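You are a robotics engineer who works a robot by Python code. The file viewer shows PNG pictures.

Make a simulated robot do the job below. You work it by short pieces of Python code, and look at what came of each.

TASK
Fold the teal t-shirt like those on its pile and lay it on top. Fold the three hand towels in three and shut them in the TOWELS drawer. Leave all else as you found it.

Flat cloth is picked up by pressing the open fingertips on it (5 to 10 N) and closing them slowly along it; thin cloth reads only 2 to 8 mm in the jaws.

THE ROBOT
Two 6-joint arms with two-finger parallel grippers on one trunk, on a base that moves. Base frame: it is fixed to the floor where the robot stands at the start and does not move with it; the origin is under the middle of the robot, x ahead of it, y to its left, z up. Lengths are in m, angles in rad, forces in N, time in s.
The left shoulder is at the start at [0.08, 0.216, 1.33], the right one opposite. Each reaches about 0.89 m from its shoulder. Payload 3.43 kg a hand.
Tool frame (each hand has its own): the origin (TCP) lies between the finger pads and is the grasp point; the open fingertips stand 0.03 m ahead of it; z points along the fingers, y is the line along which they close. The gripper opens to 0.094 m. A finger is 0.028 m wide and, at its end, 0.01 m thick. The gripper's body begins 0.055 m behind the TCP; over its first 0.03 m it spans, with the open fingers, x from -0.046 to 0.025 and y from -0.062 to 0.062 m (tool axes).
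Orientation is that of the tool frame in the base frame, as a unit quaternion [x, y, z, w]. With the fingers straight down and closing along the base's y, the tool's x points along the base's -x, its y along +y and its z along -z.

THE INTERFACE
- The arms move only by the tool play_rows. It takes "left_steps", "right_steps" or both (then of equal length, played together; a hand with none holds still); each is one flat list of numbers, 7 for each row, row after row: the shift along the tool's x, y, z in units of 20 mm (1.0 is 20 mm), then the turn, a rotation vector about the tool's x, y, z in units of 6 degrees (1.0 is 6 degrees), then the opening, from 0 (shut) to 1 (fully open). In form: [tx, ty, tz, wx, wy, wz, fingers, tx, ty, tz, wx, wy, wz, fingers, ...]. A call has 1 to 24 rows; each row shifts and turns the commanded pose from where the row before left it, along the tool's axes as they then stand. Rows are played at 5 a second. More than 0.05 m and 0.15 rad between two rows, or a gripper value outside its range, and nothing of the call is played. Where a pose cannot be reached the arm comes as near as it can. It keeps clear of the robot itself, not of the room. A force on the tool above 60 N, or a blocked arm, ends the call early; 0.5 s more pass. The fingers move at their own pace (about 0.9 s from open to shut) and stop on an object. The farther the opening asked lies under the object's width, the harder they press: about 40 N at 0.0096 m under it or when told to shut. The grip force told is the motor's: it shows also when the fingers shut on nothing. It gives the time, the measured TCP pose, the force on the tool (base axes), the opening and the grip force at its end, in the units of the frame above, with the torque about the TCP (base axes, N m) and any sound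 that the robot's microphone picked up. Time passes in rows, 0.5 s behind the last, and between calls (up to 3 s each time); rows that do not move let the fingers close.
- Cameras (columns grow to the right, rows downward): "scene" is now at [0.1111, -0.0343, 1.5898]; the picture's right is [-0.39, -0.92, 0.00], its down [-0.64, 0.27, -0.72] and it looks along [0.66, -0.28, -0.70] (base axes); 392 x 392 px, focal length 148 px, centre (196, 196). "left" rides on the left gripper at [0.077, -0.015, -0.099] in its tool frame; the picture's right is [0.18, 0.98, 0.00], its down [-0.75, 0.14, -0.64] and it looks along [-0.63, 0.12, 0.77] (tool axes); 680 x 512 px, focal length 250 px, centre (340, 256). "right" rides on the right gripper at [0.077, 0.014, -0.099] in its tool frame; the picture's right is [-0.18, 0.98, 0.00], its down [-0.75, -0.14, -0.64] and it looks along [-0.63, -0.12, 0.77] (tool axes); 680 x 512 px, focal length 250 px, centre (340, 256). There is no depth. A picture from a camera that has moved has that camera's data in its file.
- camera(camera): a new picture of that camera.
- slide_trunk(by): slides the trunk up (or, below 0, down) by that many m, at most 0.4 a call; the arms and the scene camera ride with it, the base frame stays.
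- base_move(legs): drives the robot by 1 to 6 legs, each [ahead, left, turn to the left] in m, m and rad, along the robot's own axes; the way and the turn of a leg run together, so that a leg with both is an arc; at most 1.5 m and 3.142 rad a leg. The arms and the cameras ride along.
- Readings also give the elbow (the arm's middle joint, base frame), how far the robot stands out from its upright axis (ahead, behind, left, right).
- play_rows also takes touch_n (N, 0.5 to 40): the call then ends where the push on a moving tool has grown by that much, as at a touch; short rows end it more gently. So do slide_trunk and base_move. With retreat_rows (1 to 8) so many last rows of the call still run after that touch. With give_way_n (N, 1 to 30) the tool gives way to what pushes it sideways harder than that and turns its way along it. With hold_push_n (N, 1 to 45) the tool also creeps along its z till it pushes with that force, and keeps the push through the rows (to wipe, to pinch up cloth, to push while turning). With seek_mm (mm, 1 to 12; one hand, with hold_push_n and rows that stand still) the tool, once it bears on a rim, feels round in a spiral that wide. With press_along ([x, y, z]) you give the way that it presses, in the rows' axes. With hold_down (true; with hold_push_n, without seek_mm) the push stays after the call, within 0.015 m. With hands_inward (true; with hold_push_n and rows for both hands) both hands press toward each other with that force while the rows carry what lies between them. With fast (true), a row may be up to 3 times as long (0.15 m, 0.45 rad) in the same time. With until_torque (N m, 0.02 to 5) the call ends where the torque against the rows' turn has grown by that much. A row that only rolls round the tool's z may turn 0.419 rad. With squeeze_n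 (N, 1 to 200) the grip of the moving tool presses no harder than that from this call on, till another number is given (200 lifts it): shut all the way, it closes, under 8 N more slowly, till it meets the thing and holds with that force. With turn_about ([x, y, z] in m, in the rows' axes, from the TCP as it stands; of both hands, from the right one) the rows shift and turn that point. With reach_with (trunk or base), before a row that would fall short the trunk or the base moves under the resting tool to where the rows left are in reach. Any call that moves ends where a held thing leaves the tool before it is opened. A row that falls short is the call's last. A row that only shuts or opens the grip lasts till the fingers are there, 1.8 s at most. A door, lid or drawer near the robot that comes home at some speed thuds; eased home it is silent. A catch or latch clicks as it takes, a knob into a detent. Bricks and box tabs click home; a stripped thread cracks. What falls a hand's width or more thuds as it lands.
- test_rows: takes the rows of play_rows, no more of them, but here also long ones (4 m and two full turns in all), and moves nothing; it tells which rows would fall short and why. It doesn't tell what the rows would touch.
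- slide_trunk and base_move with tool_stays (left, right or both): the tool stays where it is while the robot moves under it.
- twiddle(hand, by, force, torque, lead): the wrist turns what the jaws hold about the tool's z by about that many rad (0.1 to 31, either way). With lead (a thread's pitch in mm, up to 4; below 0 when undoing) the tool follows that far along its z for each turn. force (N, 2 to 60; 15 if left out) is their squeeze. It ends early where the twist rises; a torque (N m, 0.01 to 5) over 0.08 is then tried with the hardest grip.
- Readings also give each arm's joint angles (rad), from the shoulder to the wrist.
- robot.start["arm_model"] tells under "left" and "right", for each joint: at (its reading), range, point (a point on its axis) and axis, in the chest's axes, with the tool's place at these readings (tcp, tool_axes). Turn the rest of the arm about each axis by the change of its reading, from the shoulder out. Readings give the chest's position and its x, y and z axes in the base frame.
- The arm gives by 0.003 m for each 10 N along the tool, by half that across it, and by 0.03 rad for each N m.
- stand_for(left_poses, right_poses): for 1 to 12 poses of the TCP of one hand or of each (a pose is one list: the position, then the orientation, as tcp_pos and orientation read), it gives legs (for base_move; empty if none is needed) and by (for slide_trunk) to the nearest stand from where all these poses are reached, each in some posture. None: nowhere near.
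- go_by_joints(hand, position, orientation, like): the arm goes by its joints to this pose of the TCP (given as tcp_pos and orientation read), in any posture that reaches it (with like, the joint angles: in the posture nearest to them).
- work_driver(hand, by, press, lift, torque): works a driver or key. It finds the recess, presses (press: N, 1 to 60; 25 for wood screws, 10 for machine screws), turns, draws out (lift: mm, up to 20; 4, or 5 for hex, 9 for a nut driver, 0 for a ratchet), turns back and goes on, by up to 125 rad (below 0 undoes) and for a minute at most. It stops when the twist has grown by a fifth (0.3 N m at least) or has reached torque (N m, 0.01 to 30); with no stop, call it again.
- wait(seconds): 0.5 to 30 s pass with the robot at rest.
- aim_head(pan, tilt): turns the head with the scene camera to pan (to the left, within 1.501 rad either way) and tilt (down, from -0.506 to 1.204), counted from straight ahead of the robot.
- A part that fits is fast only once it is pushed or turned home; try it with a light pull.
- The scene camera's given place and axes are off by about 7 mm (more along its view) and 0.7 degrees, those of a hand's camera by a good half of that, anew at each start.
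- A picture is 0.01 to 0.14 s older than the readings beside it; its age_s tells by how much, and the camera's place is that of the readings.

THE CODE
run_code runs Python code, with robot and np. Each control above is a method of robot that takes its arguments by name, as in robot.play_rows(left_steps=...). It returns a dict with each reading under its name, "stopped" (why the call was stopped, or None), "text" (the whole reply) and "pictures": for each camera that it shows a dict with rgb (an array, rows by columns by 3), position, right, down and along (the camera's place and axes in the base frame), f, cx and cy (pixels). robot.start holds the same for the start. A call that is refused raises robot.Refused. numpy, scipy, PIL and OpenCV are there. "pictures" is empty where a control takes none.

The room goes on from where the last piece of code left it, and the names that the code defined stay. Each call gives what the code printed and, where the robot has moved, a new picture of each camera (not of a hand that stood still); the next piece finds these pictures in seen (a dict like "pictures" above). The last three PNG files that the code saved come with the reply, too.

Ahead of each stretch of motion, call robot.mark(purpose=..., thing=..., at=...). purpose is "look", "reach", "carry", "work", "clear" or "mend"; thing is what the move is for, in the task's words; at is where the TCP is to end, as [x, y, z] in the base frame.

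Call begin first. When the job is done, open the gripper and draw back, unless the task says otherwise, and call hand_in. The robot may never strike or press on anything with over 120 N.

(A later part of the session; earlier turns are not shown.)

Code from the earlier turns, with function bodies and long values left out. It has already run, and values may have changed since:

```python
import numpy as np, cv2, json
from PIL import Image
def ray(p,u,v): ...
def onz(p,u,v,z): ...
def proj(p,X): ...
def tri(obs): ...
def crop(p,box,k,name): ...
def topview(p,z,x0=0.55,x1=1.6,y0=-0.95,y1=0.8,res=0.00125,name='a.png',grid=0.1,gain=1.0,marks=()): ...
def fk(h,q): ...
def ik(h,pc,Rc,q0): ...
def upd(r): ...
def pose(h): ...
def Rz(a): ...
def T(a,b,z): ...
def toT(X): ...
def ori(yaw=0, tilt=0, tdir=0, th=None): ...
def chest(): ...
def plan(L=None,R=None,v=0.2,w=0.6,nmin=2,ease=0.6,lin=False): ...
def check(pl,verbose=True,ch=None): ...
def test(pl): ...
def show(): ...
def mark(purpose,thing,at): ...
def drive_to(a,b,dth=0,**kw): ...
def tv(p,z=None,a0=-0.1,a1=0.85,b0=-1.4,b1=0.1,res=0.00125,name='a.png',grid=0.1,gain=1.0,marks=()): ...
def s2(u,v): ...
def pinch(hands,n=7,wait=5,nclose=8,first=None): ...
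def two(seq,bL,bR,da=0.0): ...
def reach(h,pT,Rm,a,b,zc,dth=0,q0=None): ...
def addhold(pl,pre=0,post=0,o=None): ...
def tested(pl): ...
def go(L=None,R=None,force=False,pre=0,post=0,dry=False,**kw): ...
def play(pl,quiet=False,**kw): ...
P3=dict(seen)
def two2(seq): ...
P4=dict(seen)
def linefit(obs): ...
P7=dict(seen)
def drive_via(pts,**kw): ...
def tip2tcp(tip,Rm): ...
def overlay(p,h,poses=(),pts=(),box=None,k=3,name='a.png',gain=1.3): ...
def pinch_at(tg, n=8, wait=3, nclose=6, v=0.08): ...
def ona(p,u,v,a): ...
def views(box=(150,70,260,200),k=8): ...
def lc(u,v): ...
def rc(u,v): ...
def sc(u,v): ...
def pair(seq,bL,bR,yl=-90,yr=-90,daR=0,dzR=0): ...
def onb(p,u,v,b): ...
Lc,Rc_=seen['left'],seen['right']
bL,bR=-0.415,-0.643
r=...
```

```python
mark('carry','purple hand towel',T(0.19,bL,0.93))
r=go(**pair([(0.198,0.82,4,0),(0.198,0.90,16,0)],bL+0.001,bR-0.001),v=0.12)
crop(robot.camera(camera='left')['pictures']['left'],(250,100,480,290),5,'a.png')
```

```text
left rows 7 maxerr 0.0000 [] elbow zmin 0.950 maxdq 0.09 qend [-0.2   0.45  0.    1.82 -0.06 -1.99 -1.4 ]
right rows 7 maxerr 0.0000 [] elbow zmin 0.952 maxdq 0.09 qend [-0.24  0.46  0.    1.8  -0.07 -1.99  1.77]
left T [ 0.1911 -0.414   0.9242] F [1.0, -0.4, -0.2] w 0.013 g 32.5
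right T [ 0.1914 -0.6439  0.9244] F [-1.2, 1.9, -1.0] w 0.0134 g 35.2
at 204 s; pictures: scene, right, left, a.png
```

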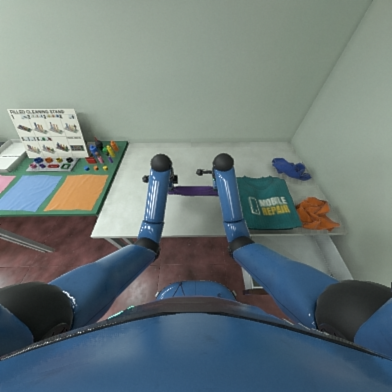

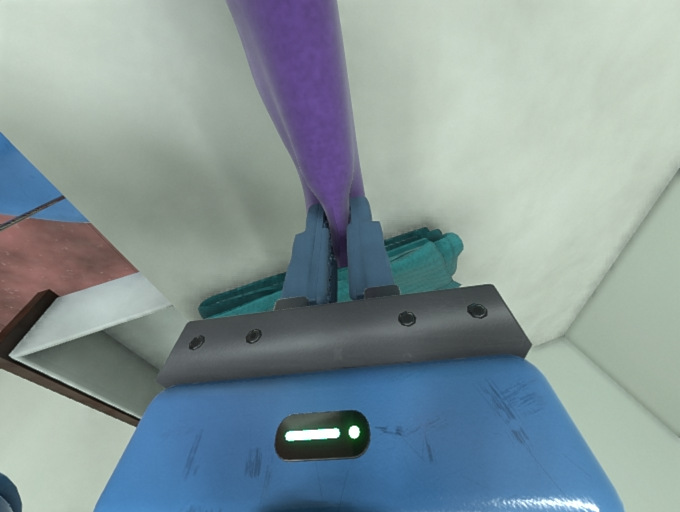

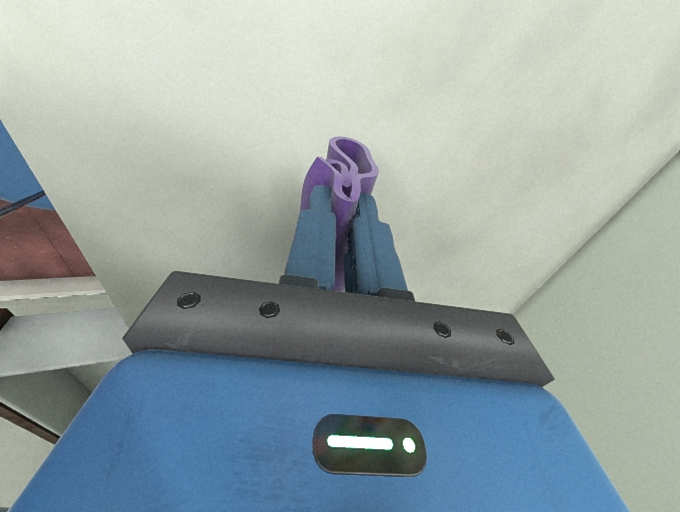

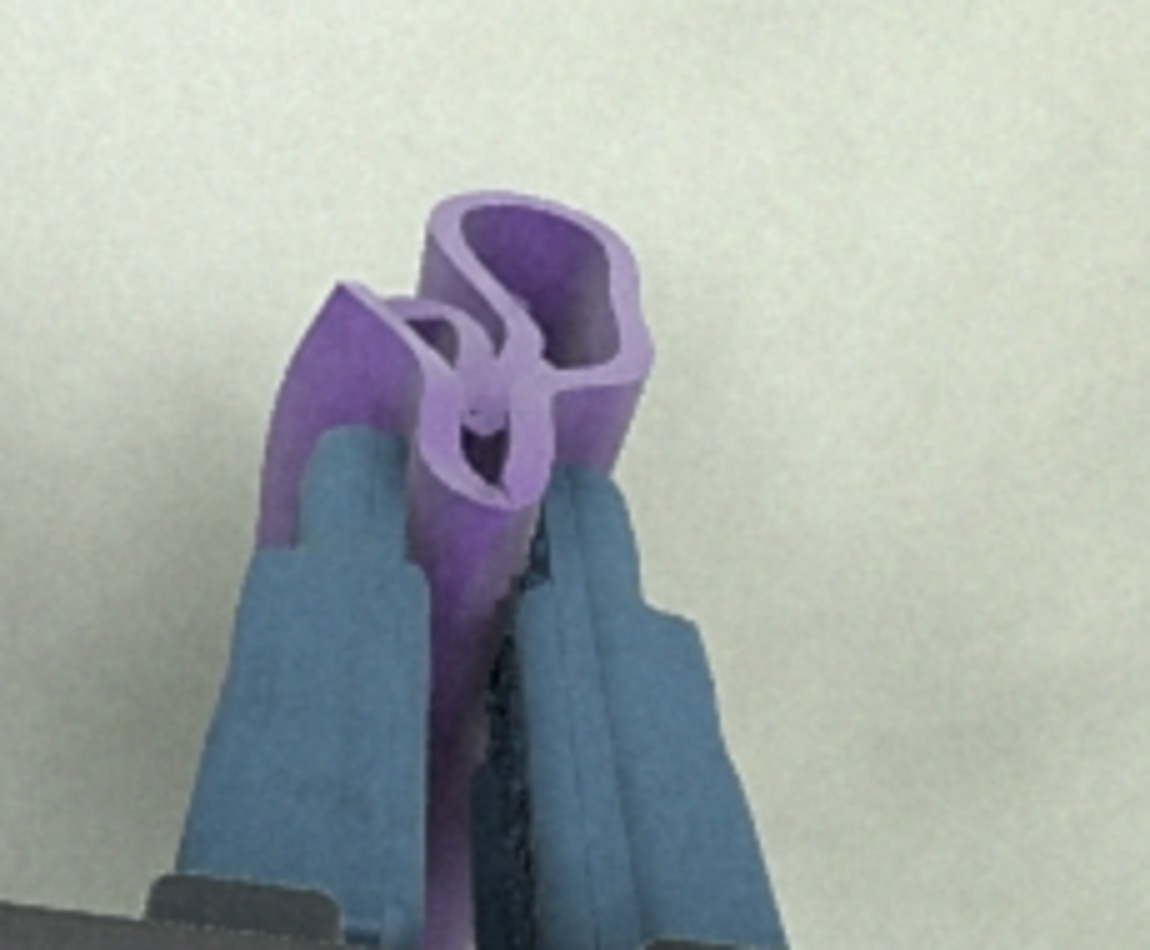

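```python
mark('carry','purple hand towel',T(-0.10,-0.79,0.925))
r=drive_via([(-0.66,-0.62,0),(-0.69,-0.91,0)])
```

```text
base [-0.6908 -0.9213  0.    ] 0.005 None [0.62, 0.41, 0.36, 0.34] 1.2595
left T [-0.1045 -0.7936  0.9241] F [1.1, -0.8, 0.2] w 0.013 g 31.4
right T [-0.1028 -1.0235  0.9242] F [-1.1, 1.5, -1.4] w 0.0134 g 35.3
at 209 s; pictures: scene, right, left
```

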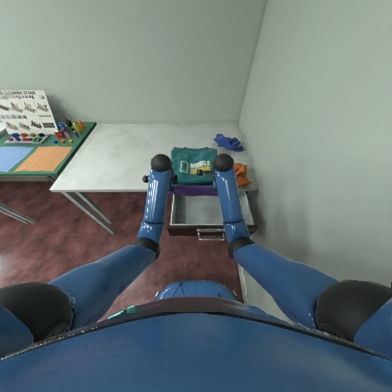

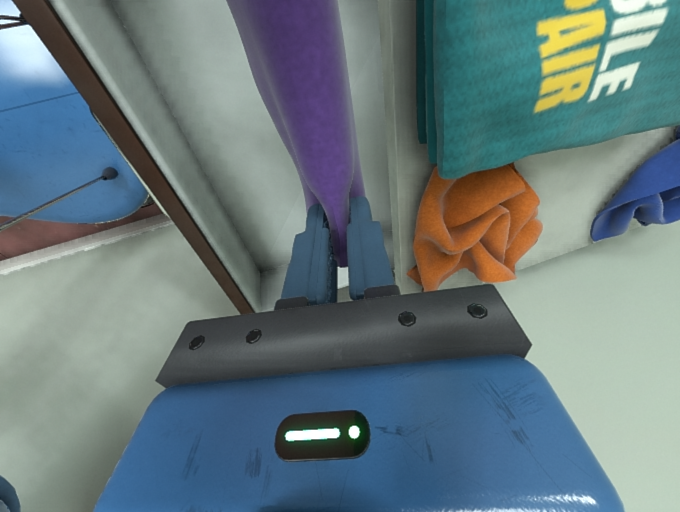

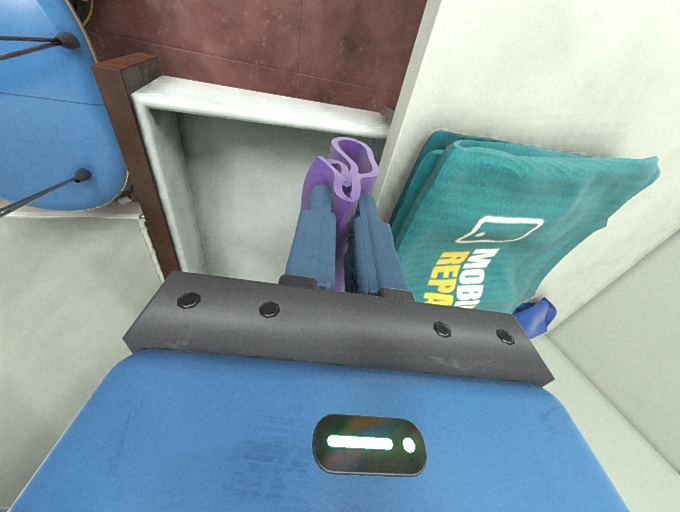

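```python
P12=dict(seen);S,Lc,Rc_=P12['scene'],P12['left'],P12['right']
for k,o in {'floorFR':[(Rc_,262,270),(Lc,206,272)],'floorFL':[(Lc,179,113),(P7['scene'],189,216)],'rimFL':[(Lc,148,108),(P7['scene'],160+203/8,150+510/8)],'frontTL':[(Lc,124,68),(P7['scene'],160+168/8,150+522/8)]}.items():
    X,e=tri(o);print(k,toT(X),e)
# front wall: floor line and rim line as lines along b
print('floor line',linefit([(Lc,186,170),(Rc_,160,142),(Rc_,262,270)]))
for z in(0.645,0.655,0.665): print(z,toT(onz(Lc,179,113,z)),toT(onz(Rc_,262,270,z)),toT(onz(Lc,290,129,z)))
for z in(0.73,0.74,0.75): print(z,toT(onz(Lc,148,108,z)),toT(onz(Lc,380,134,z)),toT(onz(Lc,124,68,z)))
print(toT(onz(Lc,415,90,0.781)),toT(onz(Rc_,392,100,0.781)))
crop(Lc,(80,40,420,290),3.5,'a.png');crop(Rc_,(20,0,440,320),3,'b.png')
```

```text
floorFR [-0.4151 -1.8175 -0.127 ] [array([ 0.9, -0.7]), array([-1.1,  0.4])]
floorFL [-0.215  -0.8035  0.6896] [array([2.1, 4. ]), array([-0.6,  0.2])]
rimFL [-0.2271 -0.787   0.7427] [array([1. , 1.6]), array([-0.2,  0.1])]
frontTL [-0.2365 -0.7615  0.7417] [array([1.4, 2.5]), array([-0.3,  0.1])]
floor line (array([-0.1725,  0.8596]), array([-0.009 , -0.0034,  0.0124]))
0.645 [-0.2259 -0.8111  0.645 ] [-0.2166 -1.2327  0.645 ] [-0.0953 -0.8125  0.645 ]
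0.655 [-0.2237 -0.8086  0.655 ] [-0.2139 -1.2251  0.655 ] [-0.0966 -0.81    0.655 ]
0.665 [-0.2216 -0.8061  0.665 ] [-0.2113 -1.2175  0.665 ] [-0.098  -0.8074  0.665 ]
0.73 [-0.2312 -0.789   0.73  ] [-0.0036 -0.7834  0.73  ] [-0.2408 -0.7618  0.73  ]
0.74 [-0.2283 -0.7865  0.74  ] [-0.0085 -0.7811  0.74  ] [-0.2375 -0.7603  0.74  ]
0.75 [-0.2253 -0.784   0.75  ] [-0.0135 -0.7788  0.75  ] [-0.2342 -0.7587  0.75  ]
[-0.0068 -0.7323  0.781 ] [-0.0075 -0.9902  0.781 ]
at 209 s; pictures: a.png, b.png
```

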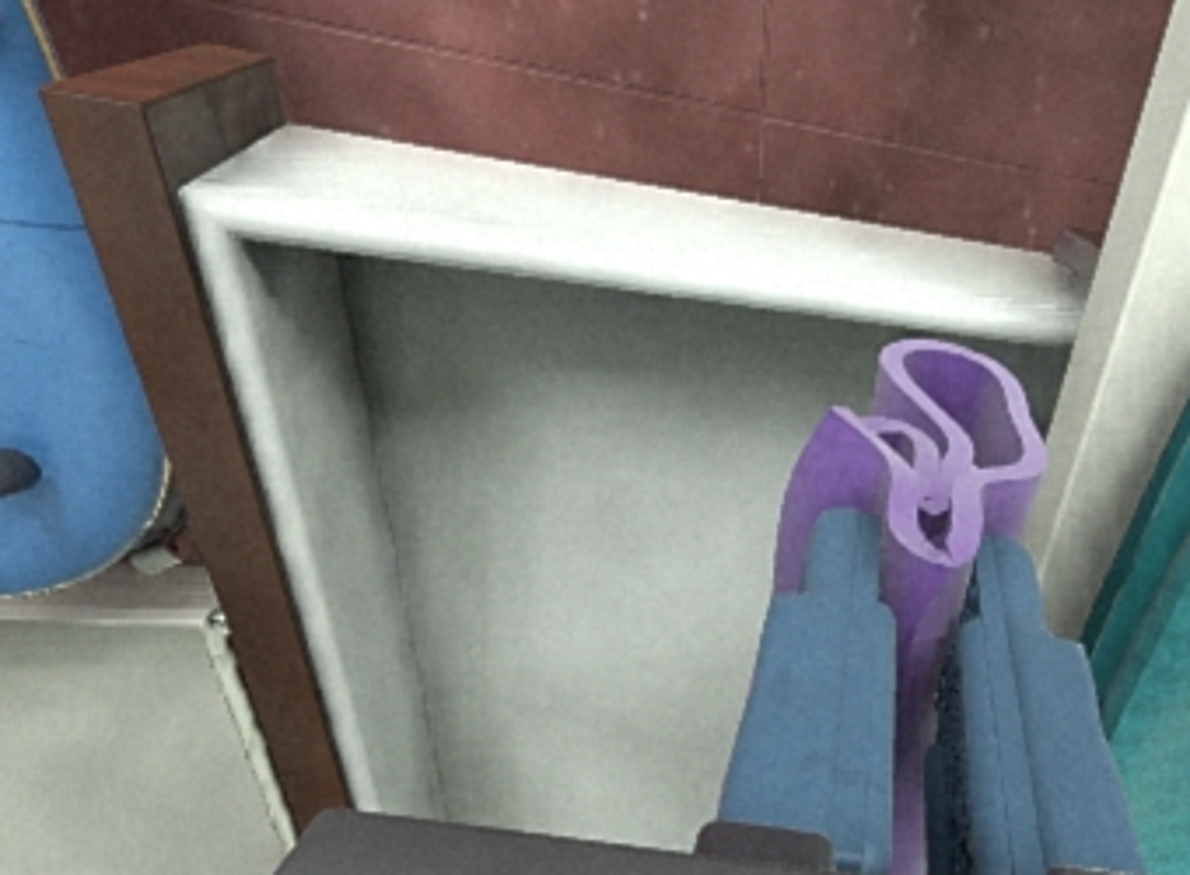

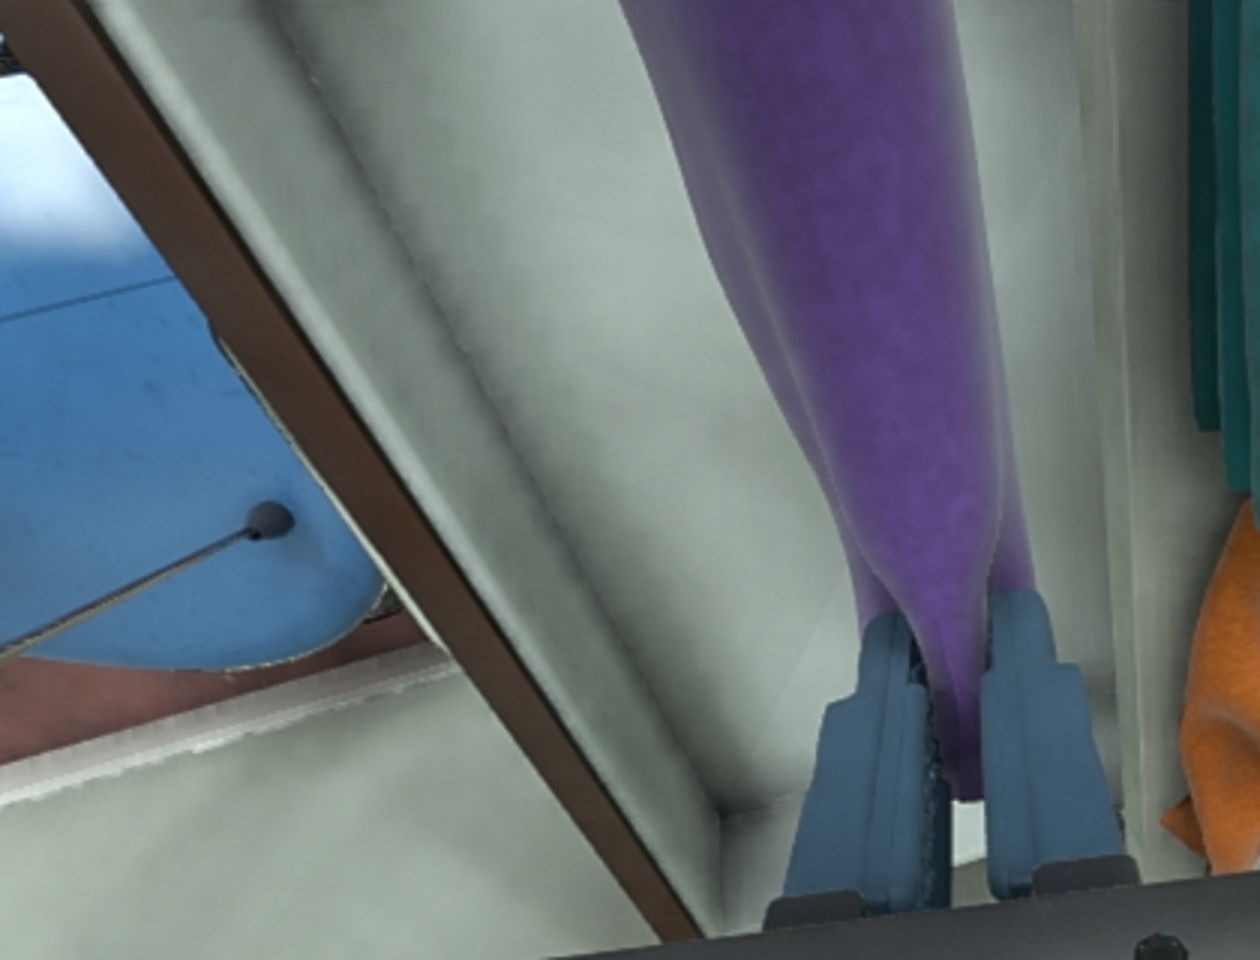

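```python
bL,bR=-0.888,-1.118
mark('carry','purple hand towel',T(-0.132,bL,0.70))
r=go(**pair([(-0.085,0.80,15,0),(-0.08,0.732,13,0),(-0.11,0.706,7,0),(-0.14,0.695,2,0),(-0.135,0.677,0,0)],bL,bR),v=0.11,w=0.4)
if r: crop(robot.camera(camera='left')['pictures']['left'],(230,100,500,290),5,'a.png')
```

```text
left rows 16 maxerr 0.0000 [] elbow zmin 0.941 maxdq 0.07 qend [-0.38  0.45  0.    1.12  0.   -1.57 -1.2 ]
right rows 16 maxerr 0.0000 [] elbow zmin 0.923 maxdq 0.07 qend [-0.03  0.33  0.    1.3  -0.   -1.63  1.61]
left T [-0.1354 -0.8871  0.7066] F [0.2, -0.7, 0.3] w 0.013 g 32.0
right T [-0.1348 -1.1176  0.708 ] F [-2.9, 0.3, 0.6] w 0.0134 g 34.9
at 212 s; pictures: scene, right, left, a.png
```

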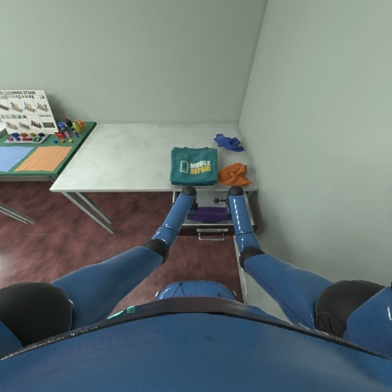

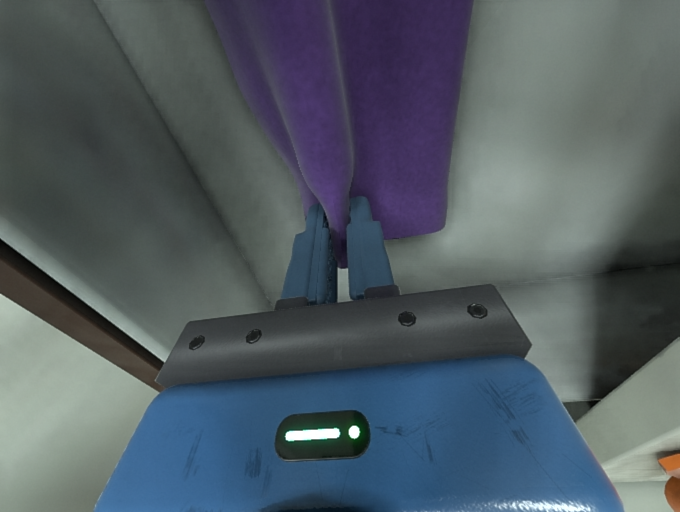

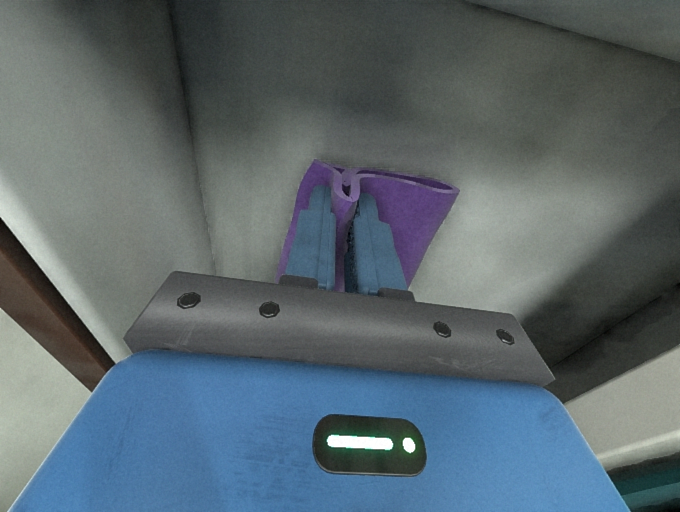

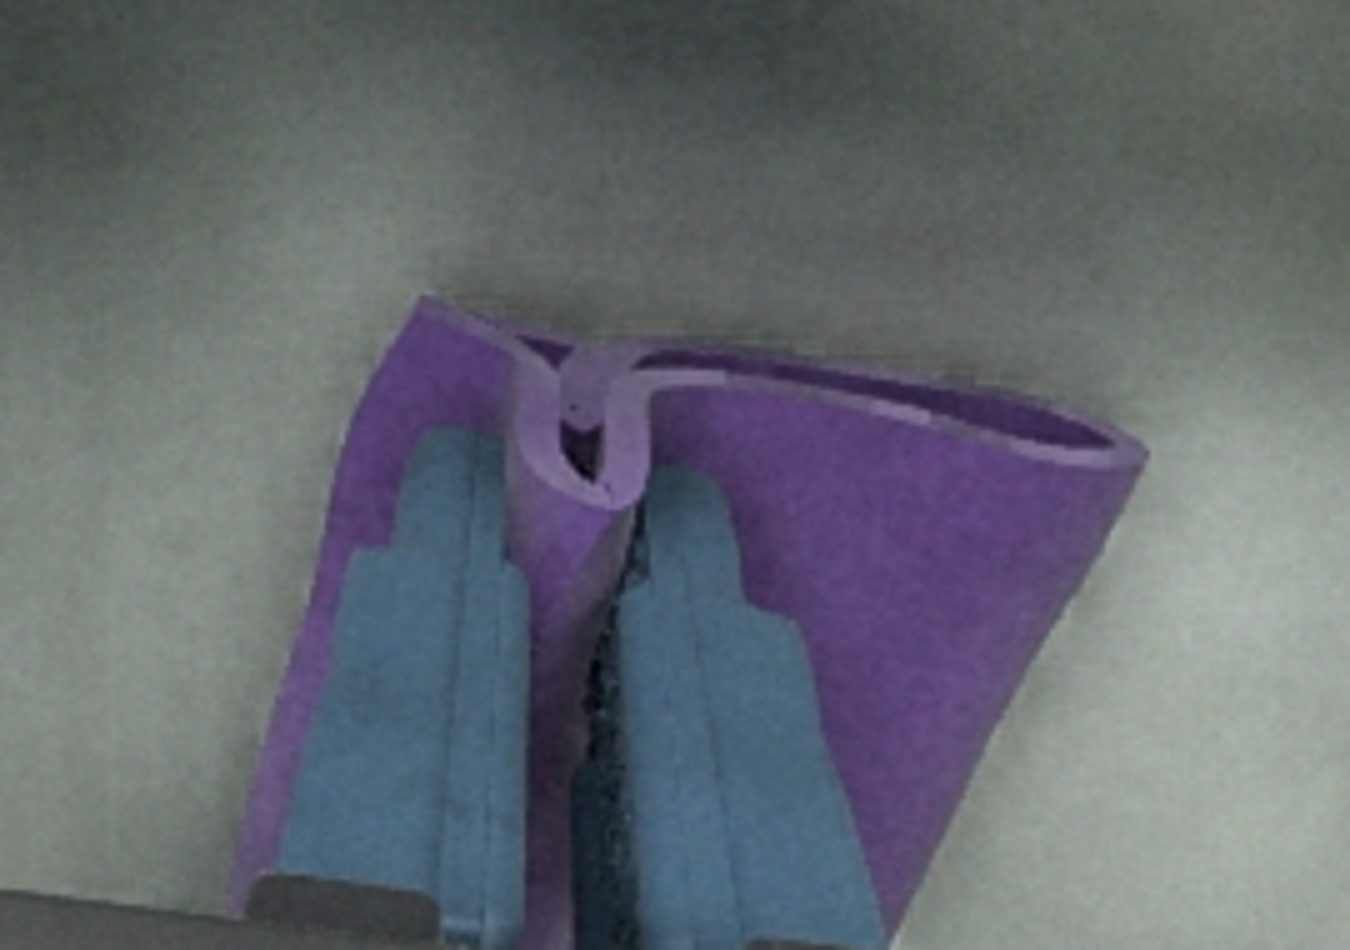

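```python
def spread(hands,n=4,wait=4,to=0.68,k=7,start=0.14):
    pl={h:dict(rows=np.array([[0,0,0,0,0,0,o] for o in [0]*wait+list(np.linspace(start,to,k+1)[1:])+[to]],float)) for h in hands}
    return play(pl,hold_push_n=n)
mark('work','purple hand towel',T(-0.135,bL,0.697))
r=spread(['left','right'],n=4,wait=6)
crop(robot.camera(camera='left')['pictures']['left'],(230,100,500,290),5,'a.png')
```

```text
left T [-0.1352 -0.8868  0.6957] F [-0.2, -0.1, 3.0] w 0.0638 g 0.1
right T [-0.1355 -1.1178  0.6983] F [-1.5, 0.0, 1.1] w 0.0638 g 0.1
at 226 s; pictures: scene, right, left, a.png
```

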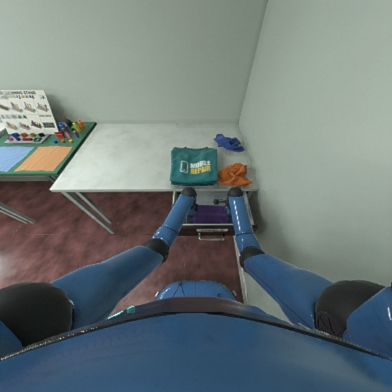

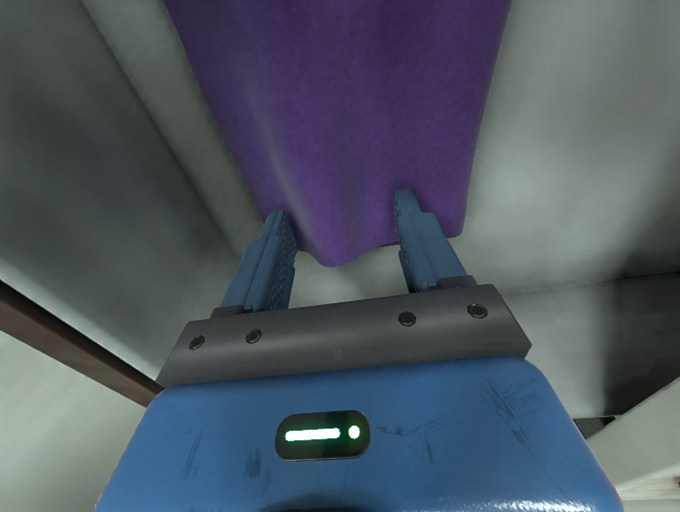

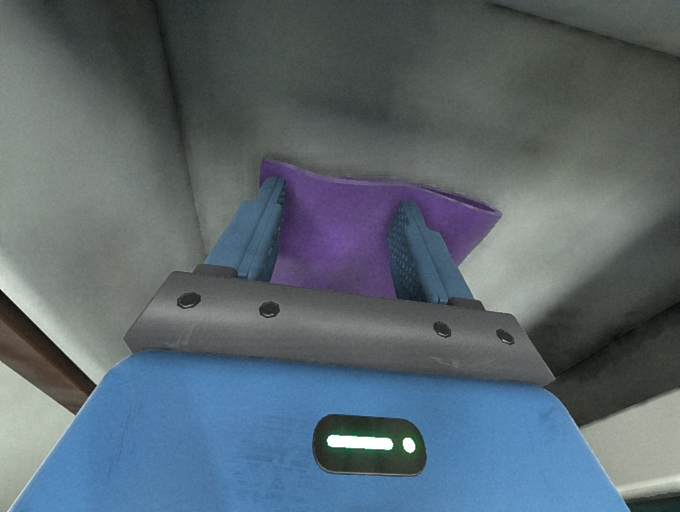

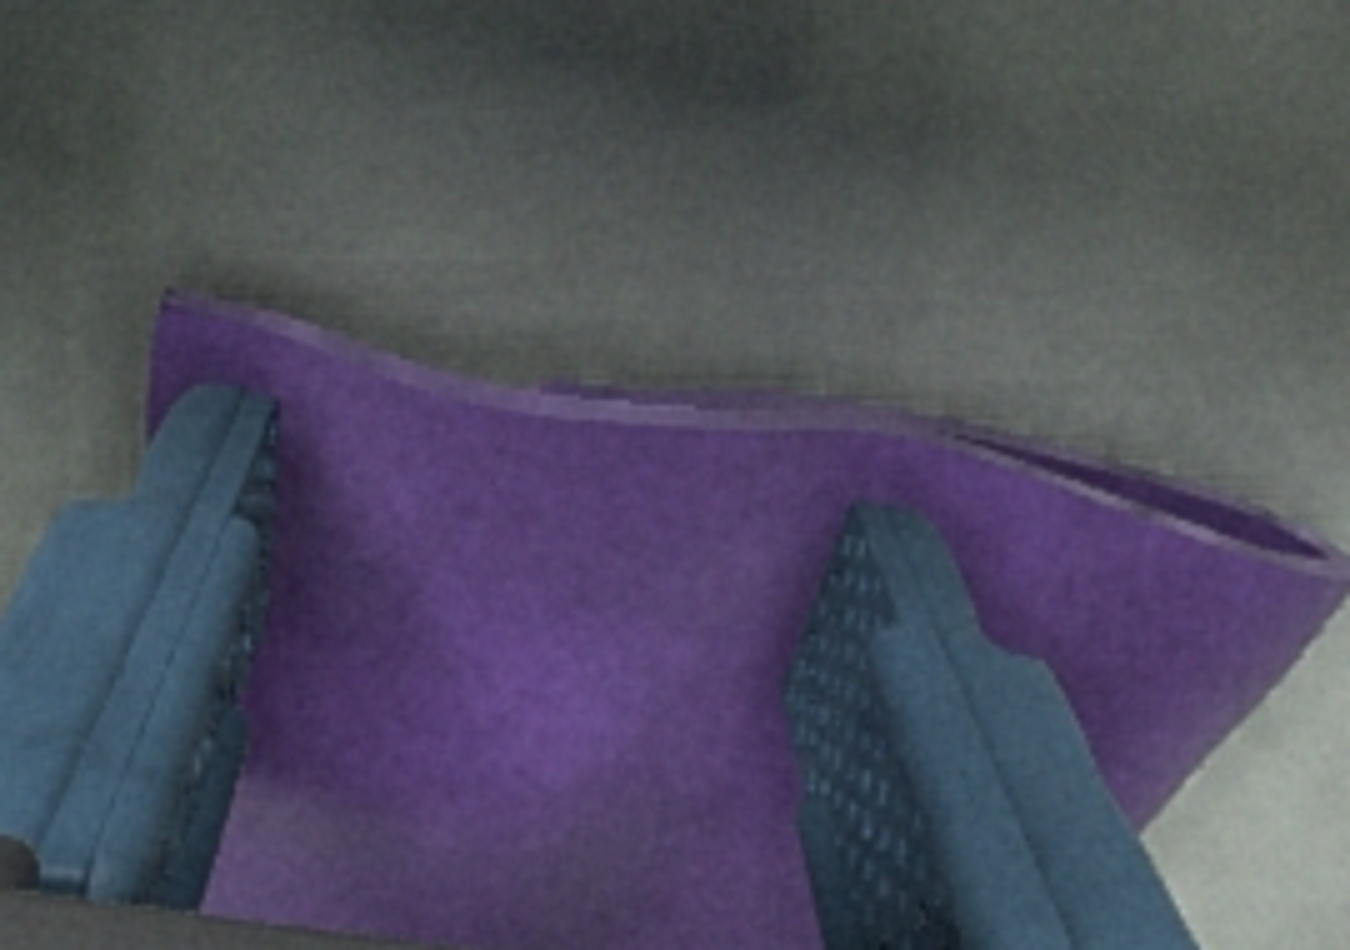

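```python
mark('clear','purple hand towel',T(-0.12,-1.12,0.95))
L=[(T(-0.137,-0.887,0.77),ori(-90,2,0),0.68),(T(-0.15,-0.82,0.88),ori(-75,18,0),0.68),(T(-0.17,-0.72,0.94),ori(-50,35,-10),0.68)]
R=[(T(-0.137,-1.118,0.77),ori(-90,2,0),0.68),(T(-0.13,-1.12,0.88),ori(-65,14,0),0.6),(T(-0.11,-1.125,0.96),ori(-30,25,0),0.5)]
r=go(L,R,v=0.18)
if r:
    S=robot.camera(camera='scene')['pictures']['scene'];crop(S,(150,130,280,250),8,'a.png')
```

```text
left rows 14 maxerr 0.0000 [] elbow zmin 0.904 maxdq 0.15 qend [ 0.01  0.11  0.    2.26  0.11 -1.77 -0.83]
right rows 14 maxerr 0.0000 [] elbow zmin 0.925 maxdq 0.11 qend [-0.02  0.38  0.    2.02 -0.01 -1.96  0.54]
left T [-0.1702 -0.7203  0.9394] F [1.7, -0.6, 1.0] w 0.0638 g 0.0
right T [-0.1091 -1.1252  0.9593] F [-3.3, 1.6, -2.3] w 0.0477 g 0.1
at 229 s; pictures: scene, right, left, a.png
```

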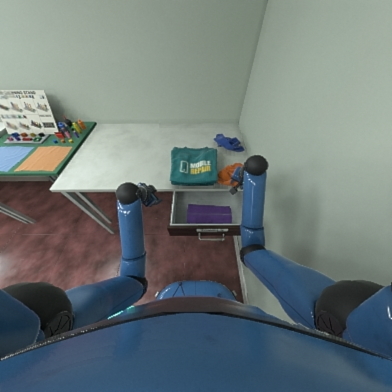

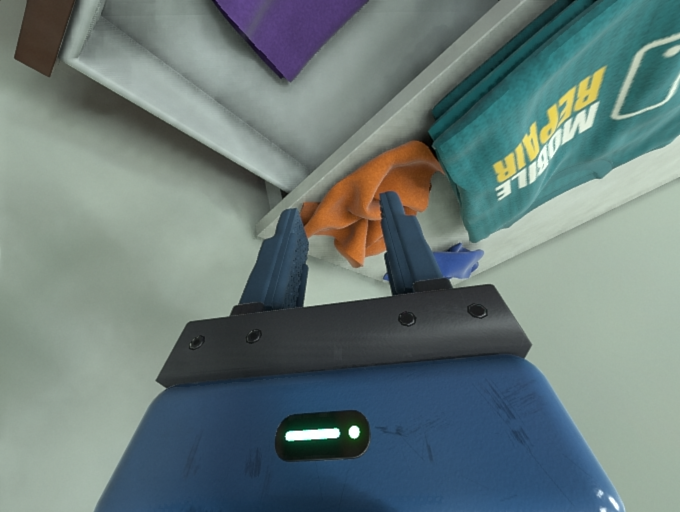

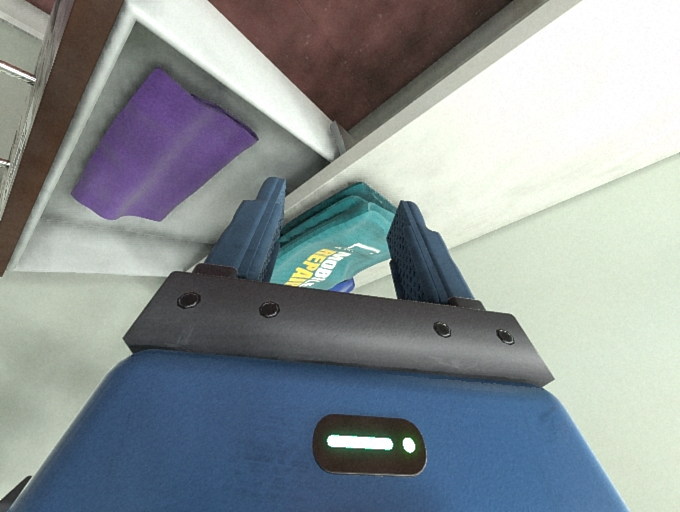

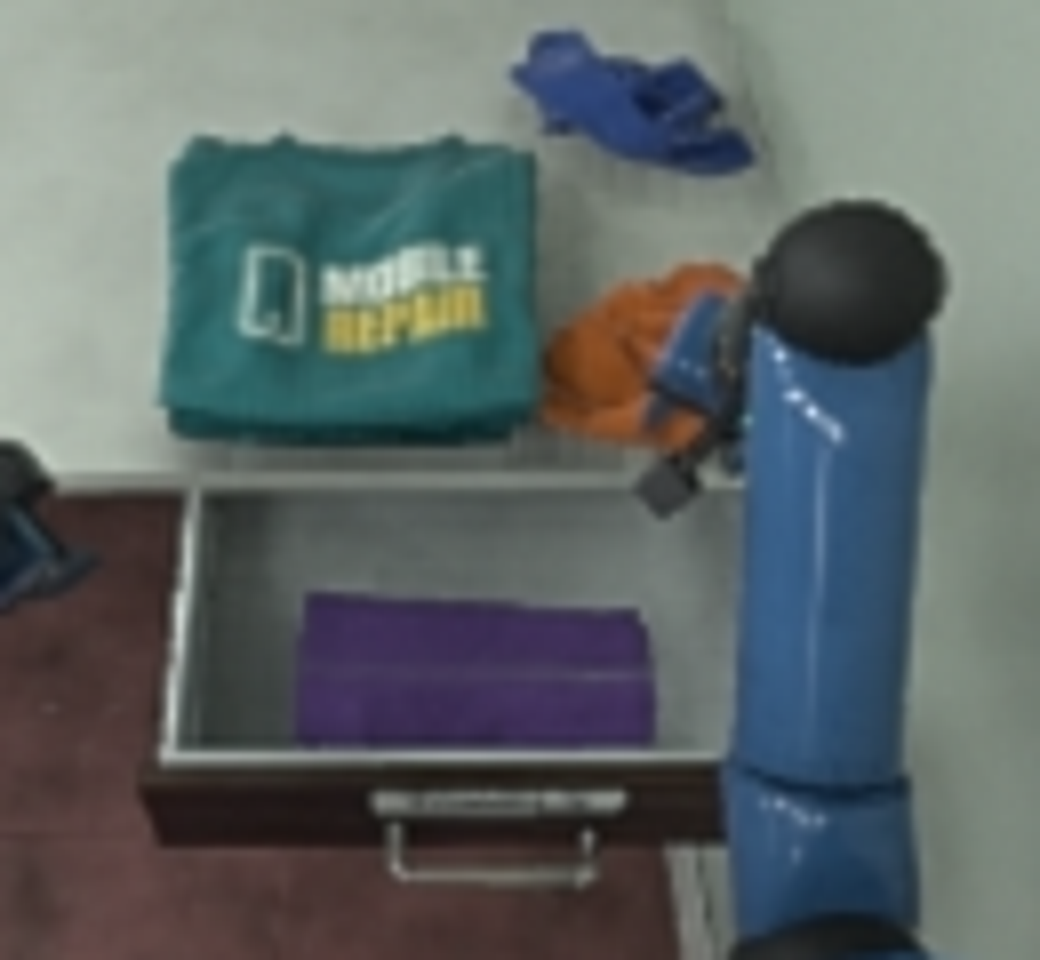

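```python
P13=dict(seen)
for uv in[(152,69),(162,68),(258,138),(161,220),(72,194),(110,219)]: print(toT(onz(P13['left'],*uv,0.668)))
print(toT(onz(P13['right'],289,82,0.665)))
def cr(p,box,k,g=1.3):
    im=Image.fromarray(np.clip(p['rgb']*g,0,255).astype(np.uint8)).crop(box);return im.resize((int(im.width*k),int(im.height*k)),Image.BICUBIC)
cr(P12['right'],(400,150,555,300),6).save('a.png')
cr(P13['right'],(290,130,460,280),6).save('b.png')
cr(P4['right'],(265,155,405,300),6).save('c.png')
```

```text
[-0.1876 -0.8604  0.668 ]
[-0.1814 -0.853   0.668 ]
[-0.0491 -0.8643  0.668 ]
[-0.0691 -1.1364  0.668 ]
[-0.1943 -1.1156  0.668 ]
[-0.137 -1.166  0.668]
[-0.0564 -1.1447  0.665 ]
at 229 s; pictures: a.png, b.png, c.png
```

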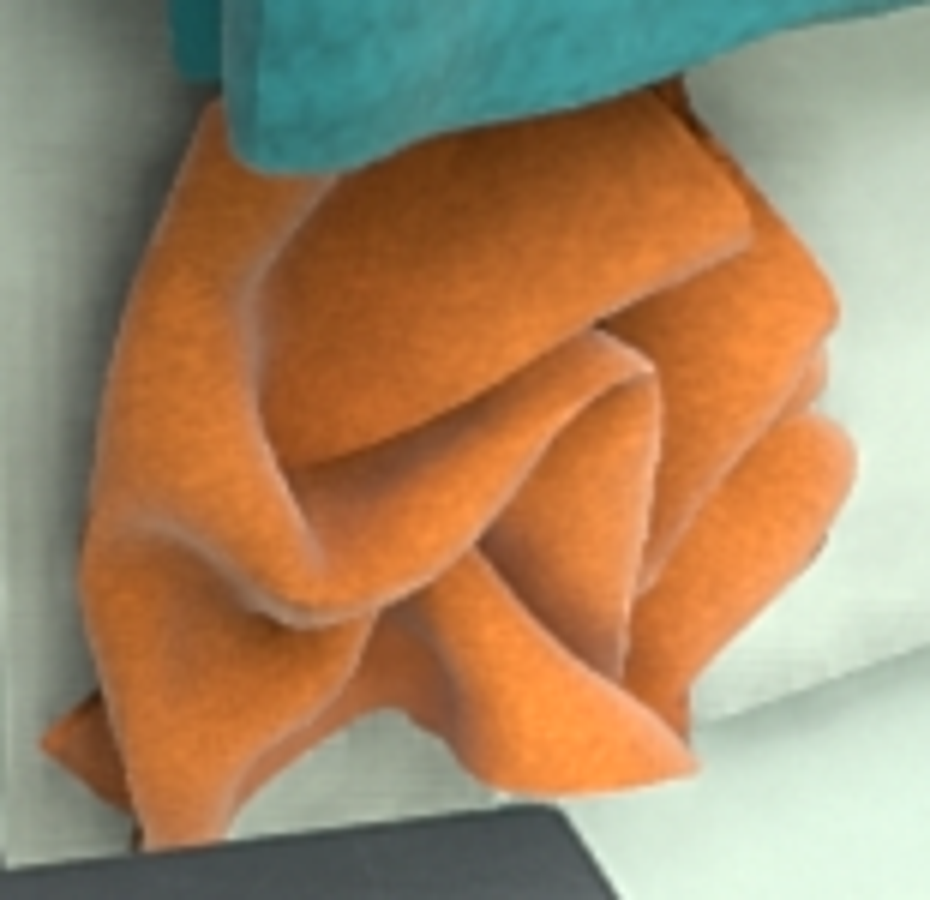

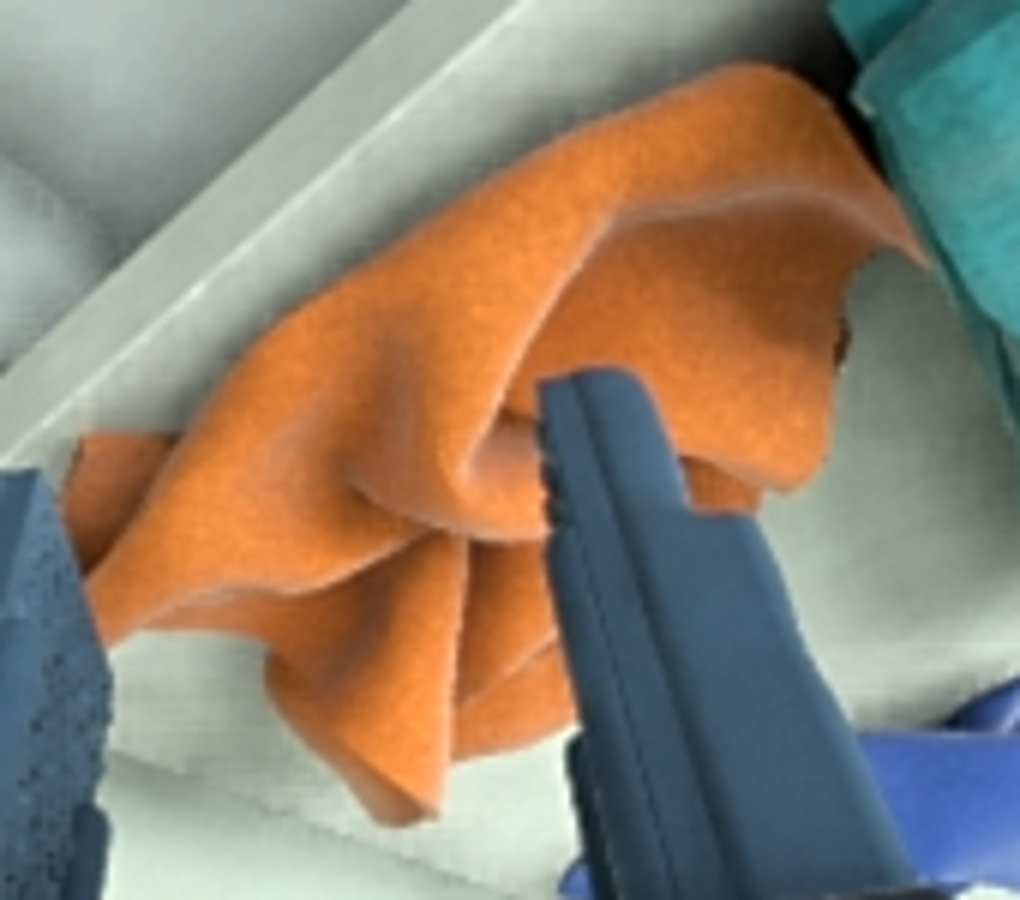

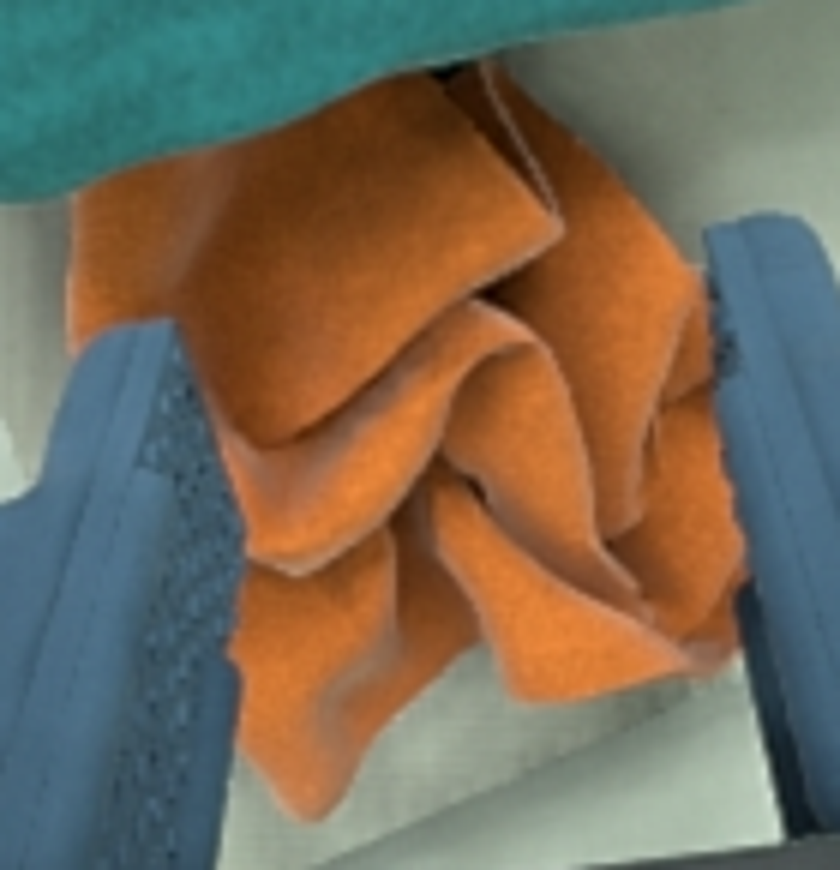

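```python
def a_(u,v): return (P12['right'],400+u/6,150+v/6)
def b_(u,v): return (P13['right'],290+u/6,130+v/6)
def c_(u,v): return (P3['right'],110+u/6,160+v/6)
def d_(u,v): return (P4['right'],265+u/6,155+v/6)
for k,o in {'tip':[a_(40,745),b_(83,433),c_(313,686)],'nose':[d_(315,820),c_(487,778)],'leftcorner':[b_(930,268),c_(262,118)],'loop':[a_(750,243),b_(795,490),c_(540,275),d_(562,235)],'peak':[a_(698,770),b_(425,820)],'peak2':[a_(490,790),d_(515,697),c_(615,655)]}.items():
    X,e=tri(o);print(k,toT(X),e)
print([toT(onz(*q,0.785)) for q in(a_(102,690),a_(130,815),b_(180,437),b_(62,510))])
print('table corner',toT(onz(P13['right'],258,237,0.781)))
```

```text
tip [ 0.0066 -1.2186  0.7818] [array([1.3, 0.3]), array([-1.6,  0.4]), array([-0.8, -1. ])]
nose [ 0.0352 -1.2708  0.8   ] [array([-0.1,  0.3]), array([ 0.1, -0.3])]
leftcorner [ 0.0983 -1.0501  0.8131] [array([ 1.6, -1.7]), array([1.4, 1.5])]
loop [ 0.1348 -1.1064  0.8191] [array([2.3, 0.1]), array([-2.6,  0.4]), array([-1.9, -0.7]), array([ 1.1, -1.1])]
peak [ 0.1386 -1.2303  0.8424] [array([0.8, 0.6]), array([-0.2, -0.7])]
peak2 [ 0.0964 -1.2312  0.8265] [array([-0.1, -0.4]), array([0.1, 0.4]), array([-0.1, -0.1])]
[array([ 0.0191, -1.2018,  0.785 ]), array([ 0.028 , -1.2502,  0.785 ]), array([ 0.0248, -1.2025,  0.785 ]), array([ 0.0189, -1.236 ,  0.785 ])]
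table corner [ 0.0025 -1.3104  0.781 ]
at 229 s; pictures: none, as the robot has not moved
```

```python
mark('reach','orange hand towel',T(0.012,-1.219,0.87))
r=drive_via([(-0.56,-0.61,0),(-0.26,-0.54,0)])
Rg=ori(-8,14,-8)
r=go(R=[(T(0.22,-0.96,0.95),ori(-22,24,-25),0.45),(T(0.07,-1.15,0.93),ori(-15,20,-30),0.42),(tip2tcp((0.012,-1.217,0.84),Rg),Rg,0.40)],v=0.2)
```

```text
base [-0.2572 -0.5373  0.    ] 0.007 None [0.62, 0.38, 0.38, 0.38] 1.2595
left T [ 0.2614 -0.3391  0.9388] F [1.8, -0.1, 0.8] w 0.0638 g 0.0
right T [ 0.3223 -0.7439  0.9588] F [-2.1, -0.2, -0.7] w 0.0477 g 0.0
right rows 17 maxerr 0.0070 [5, 6, 8, 9, 10, 11, 12, 13, 14] elbow zmin 0.918 maxdq 0.12 qend [ 1.3   0.42  0.    1.67  0.24 -1.98 -1.04]
right hand would fall short: row 5, 10 (row 5: joint 5 at its end (1 is at the shoulder); short by 0.02 m and 0.017 rad; another posture of the arm reaches the last pose; with reach_with the robot looks for a place from which the rows are in reach)
NOT PLAYED
at 234 s; pictures: scene, right, left
```

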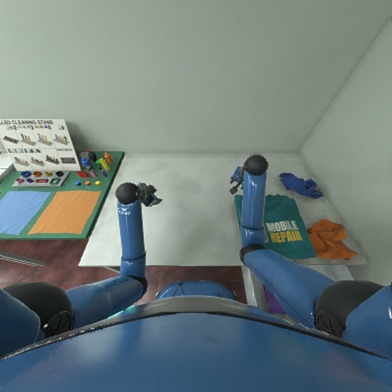

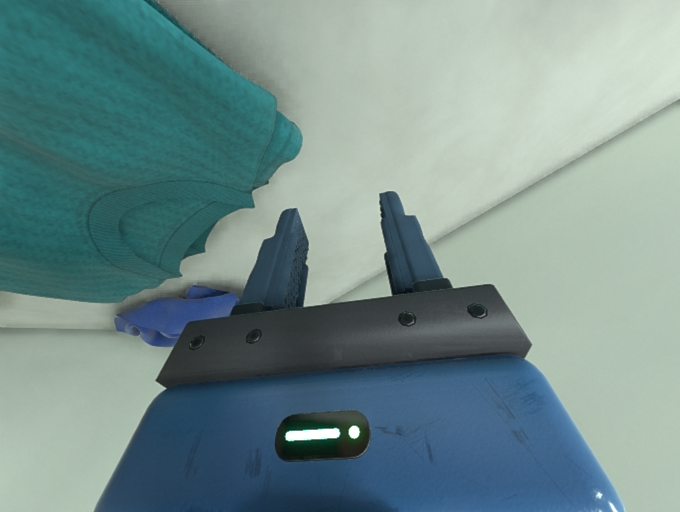

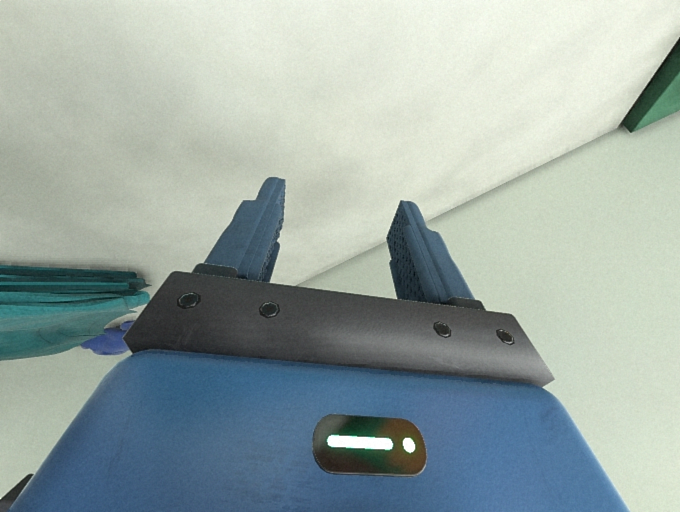

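```python
Rg=ori(-15,14,-25)
r=go(R=[(T(0.24,-0.98,0.95),ori(-25,27,-30),0.45),(T(0.08,-1.15,0.925),ori(-20,25,-50),0.42),(tip2tcp((0.010,-1.215,0.835),Rg),Rg,0.40)],v=0.2)
```

```text
right rows 18 maxerr 0.0000 [] elbow zmin 0.919 maxdq 0.11 qend [ 1.28  0.37  0.    1.73  0.19 -1.93 -0.93]
left T [ 0.2602 -0.3395  0.9396] F [0.8, -0.8, 0.0] w 0.0638 g 0.1
right T [ 0.0021 -1.213   0.8639] F [-1.4, 1.6, 1.8] w 0.0387 g 0.0
at 238 s; pictures: scene, right
```

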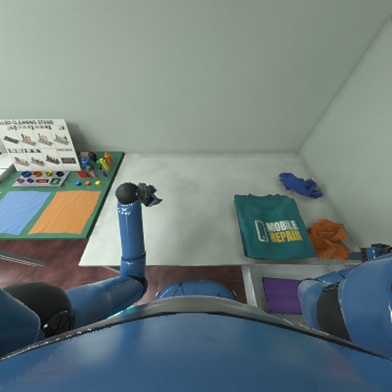

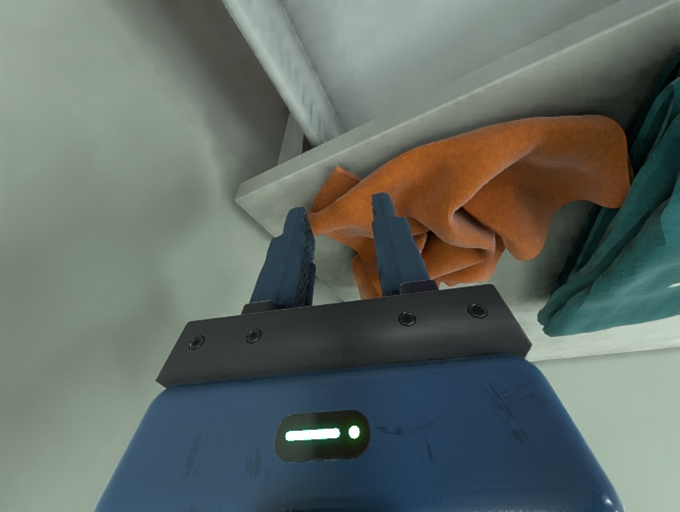

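```python
P14=dict(seen);Rc_=P14['right']
X,e=tri([(Rc_,337,165.5),a_(40,745),b_(83,433)]);print(toT(X),e)
print([toT(onz(Rc_,u,v,0.785)) for u,v in[(337,166),(361,180),(308,211)]],toT(onz(Rc_,340,148,0.781)))
tv(Rc_,0.785,a0=-0.04,a1=0.12,b0=-1.32,b1=-1.12,res=0.00022,grid=0.02,name='b.png',gain=1.5)
Rg=ori(-12,15,-12)
overlay(Rc_,'right',[(tip2tcp((0.021,-1.224,0.786),Rg),Rg,0.036)],box=(260,120,440,260),k=6,gain=1.6)
```

```text
[ 0.005  -1.2155  0.7842] [array([ 0.2, -1.6]), array([1.1, 0.2]), array([-0.5, -0.2])]
[array([ 0.006 , -1.2161,  0.785 ]), array([ 0.0245, -1.2052,  0.785 ]), array([ 0.0342, -1.2575,  0.785 ])] [-0.0032 -1.2093  0.781 ]
at 238 s; pictures: b.png, a.png
```

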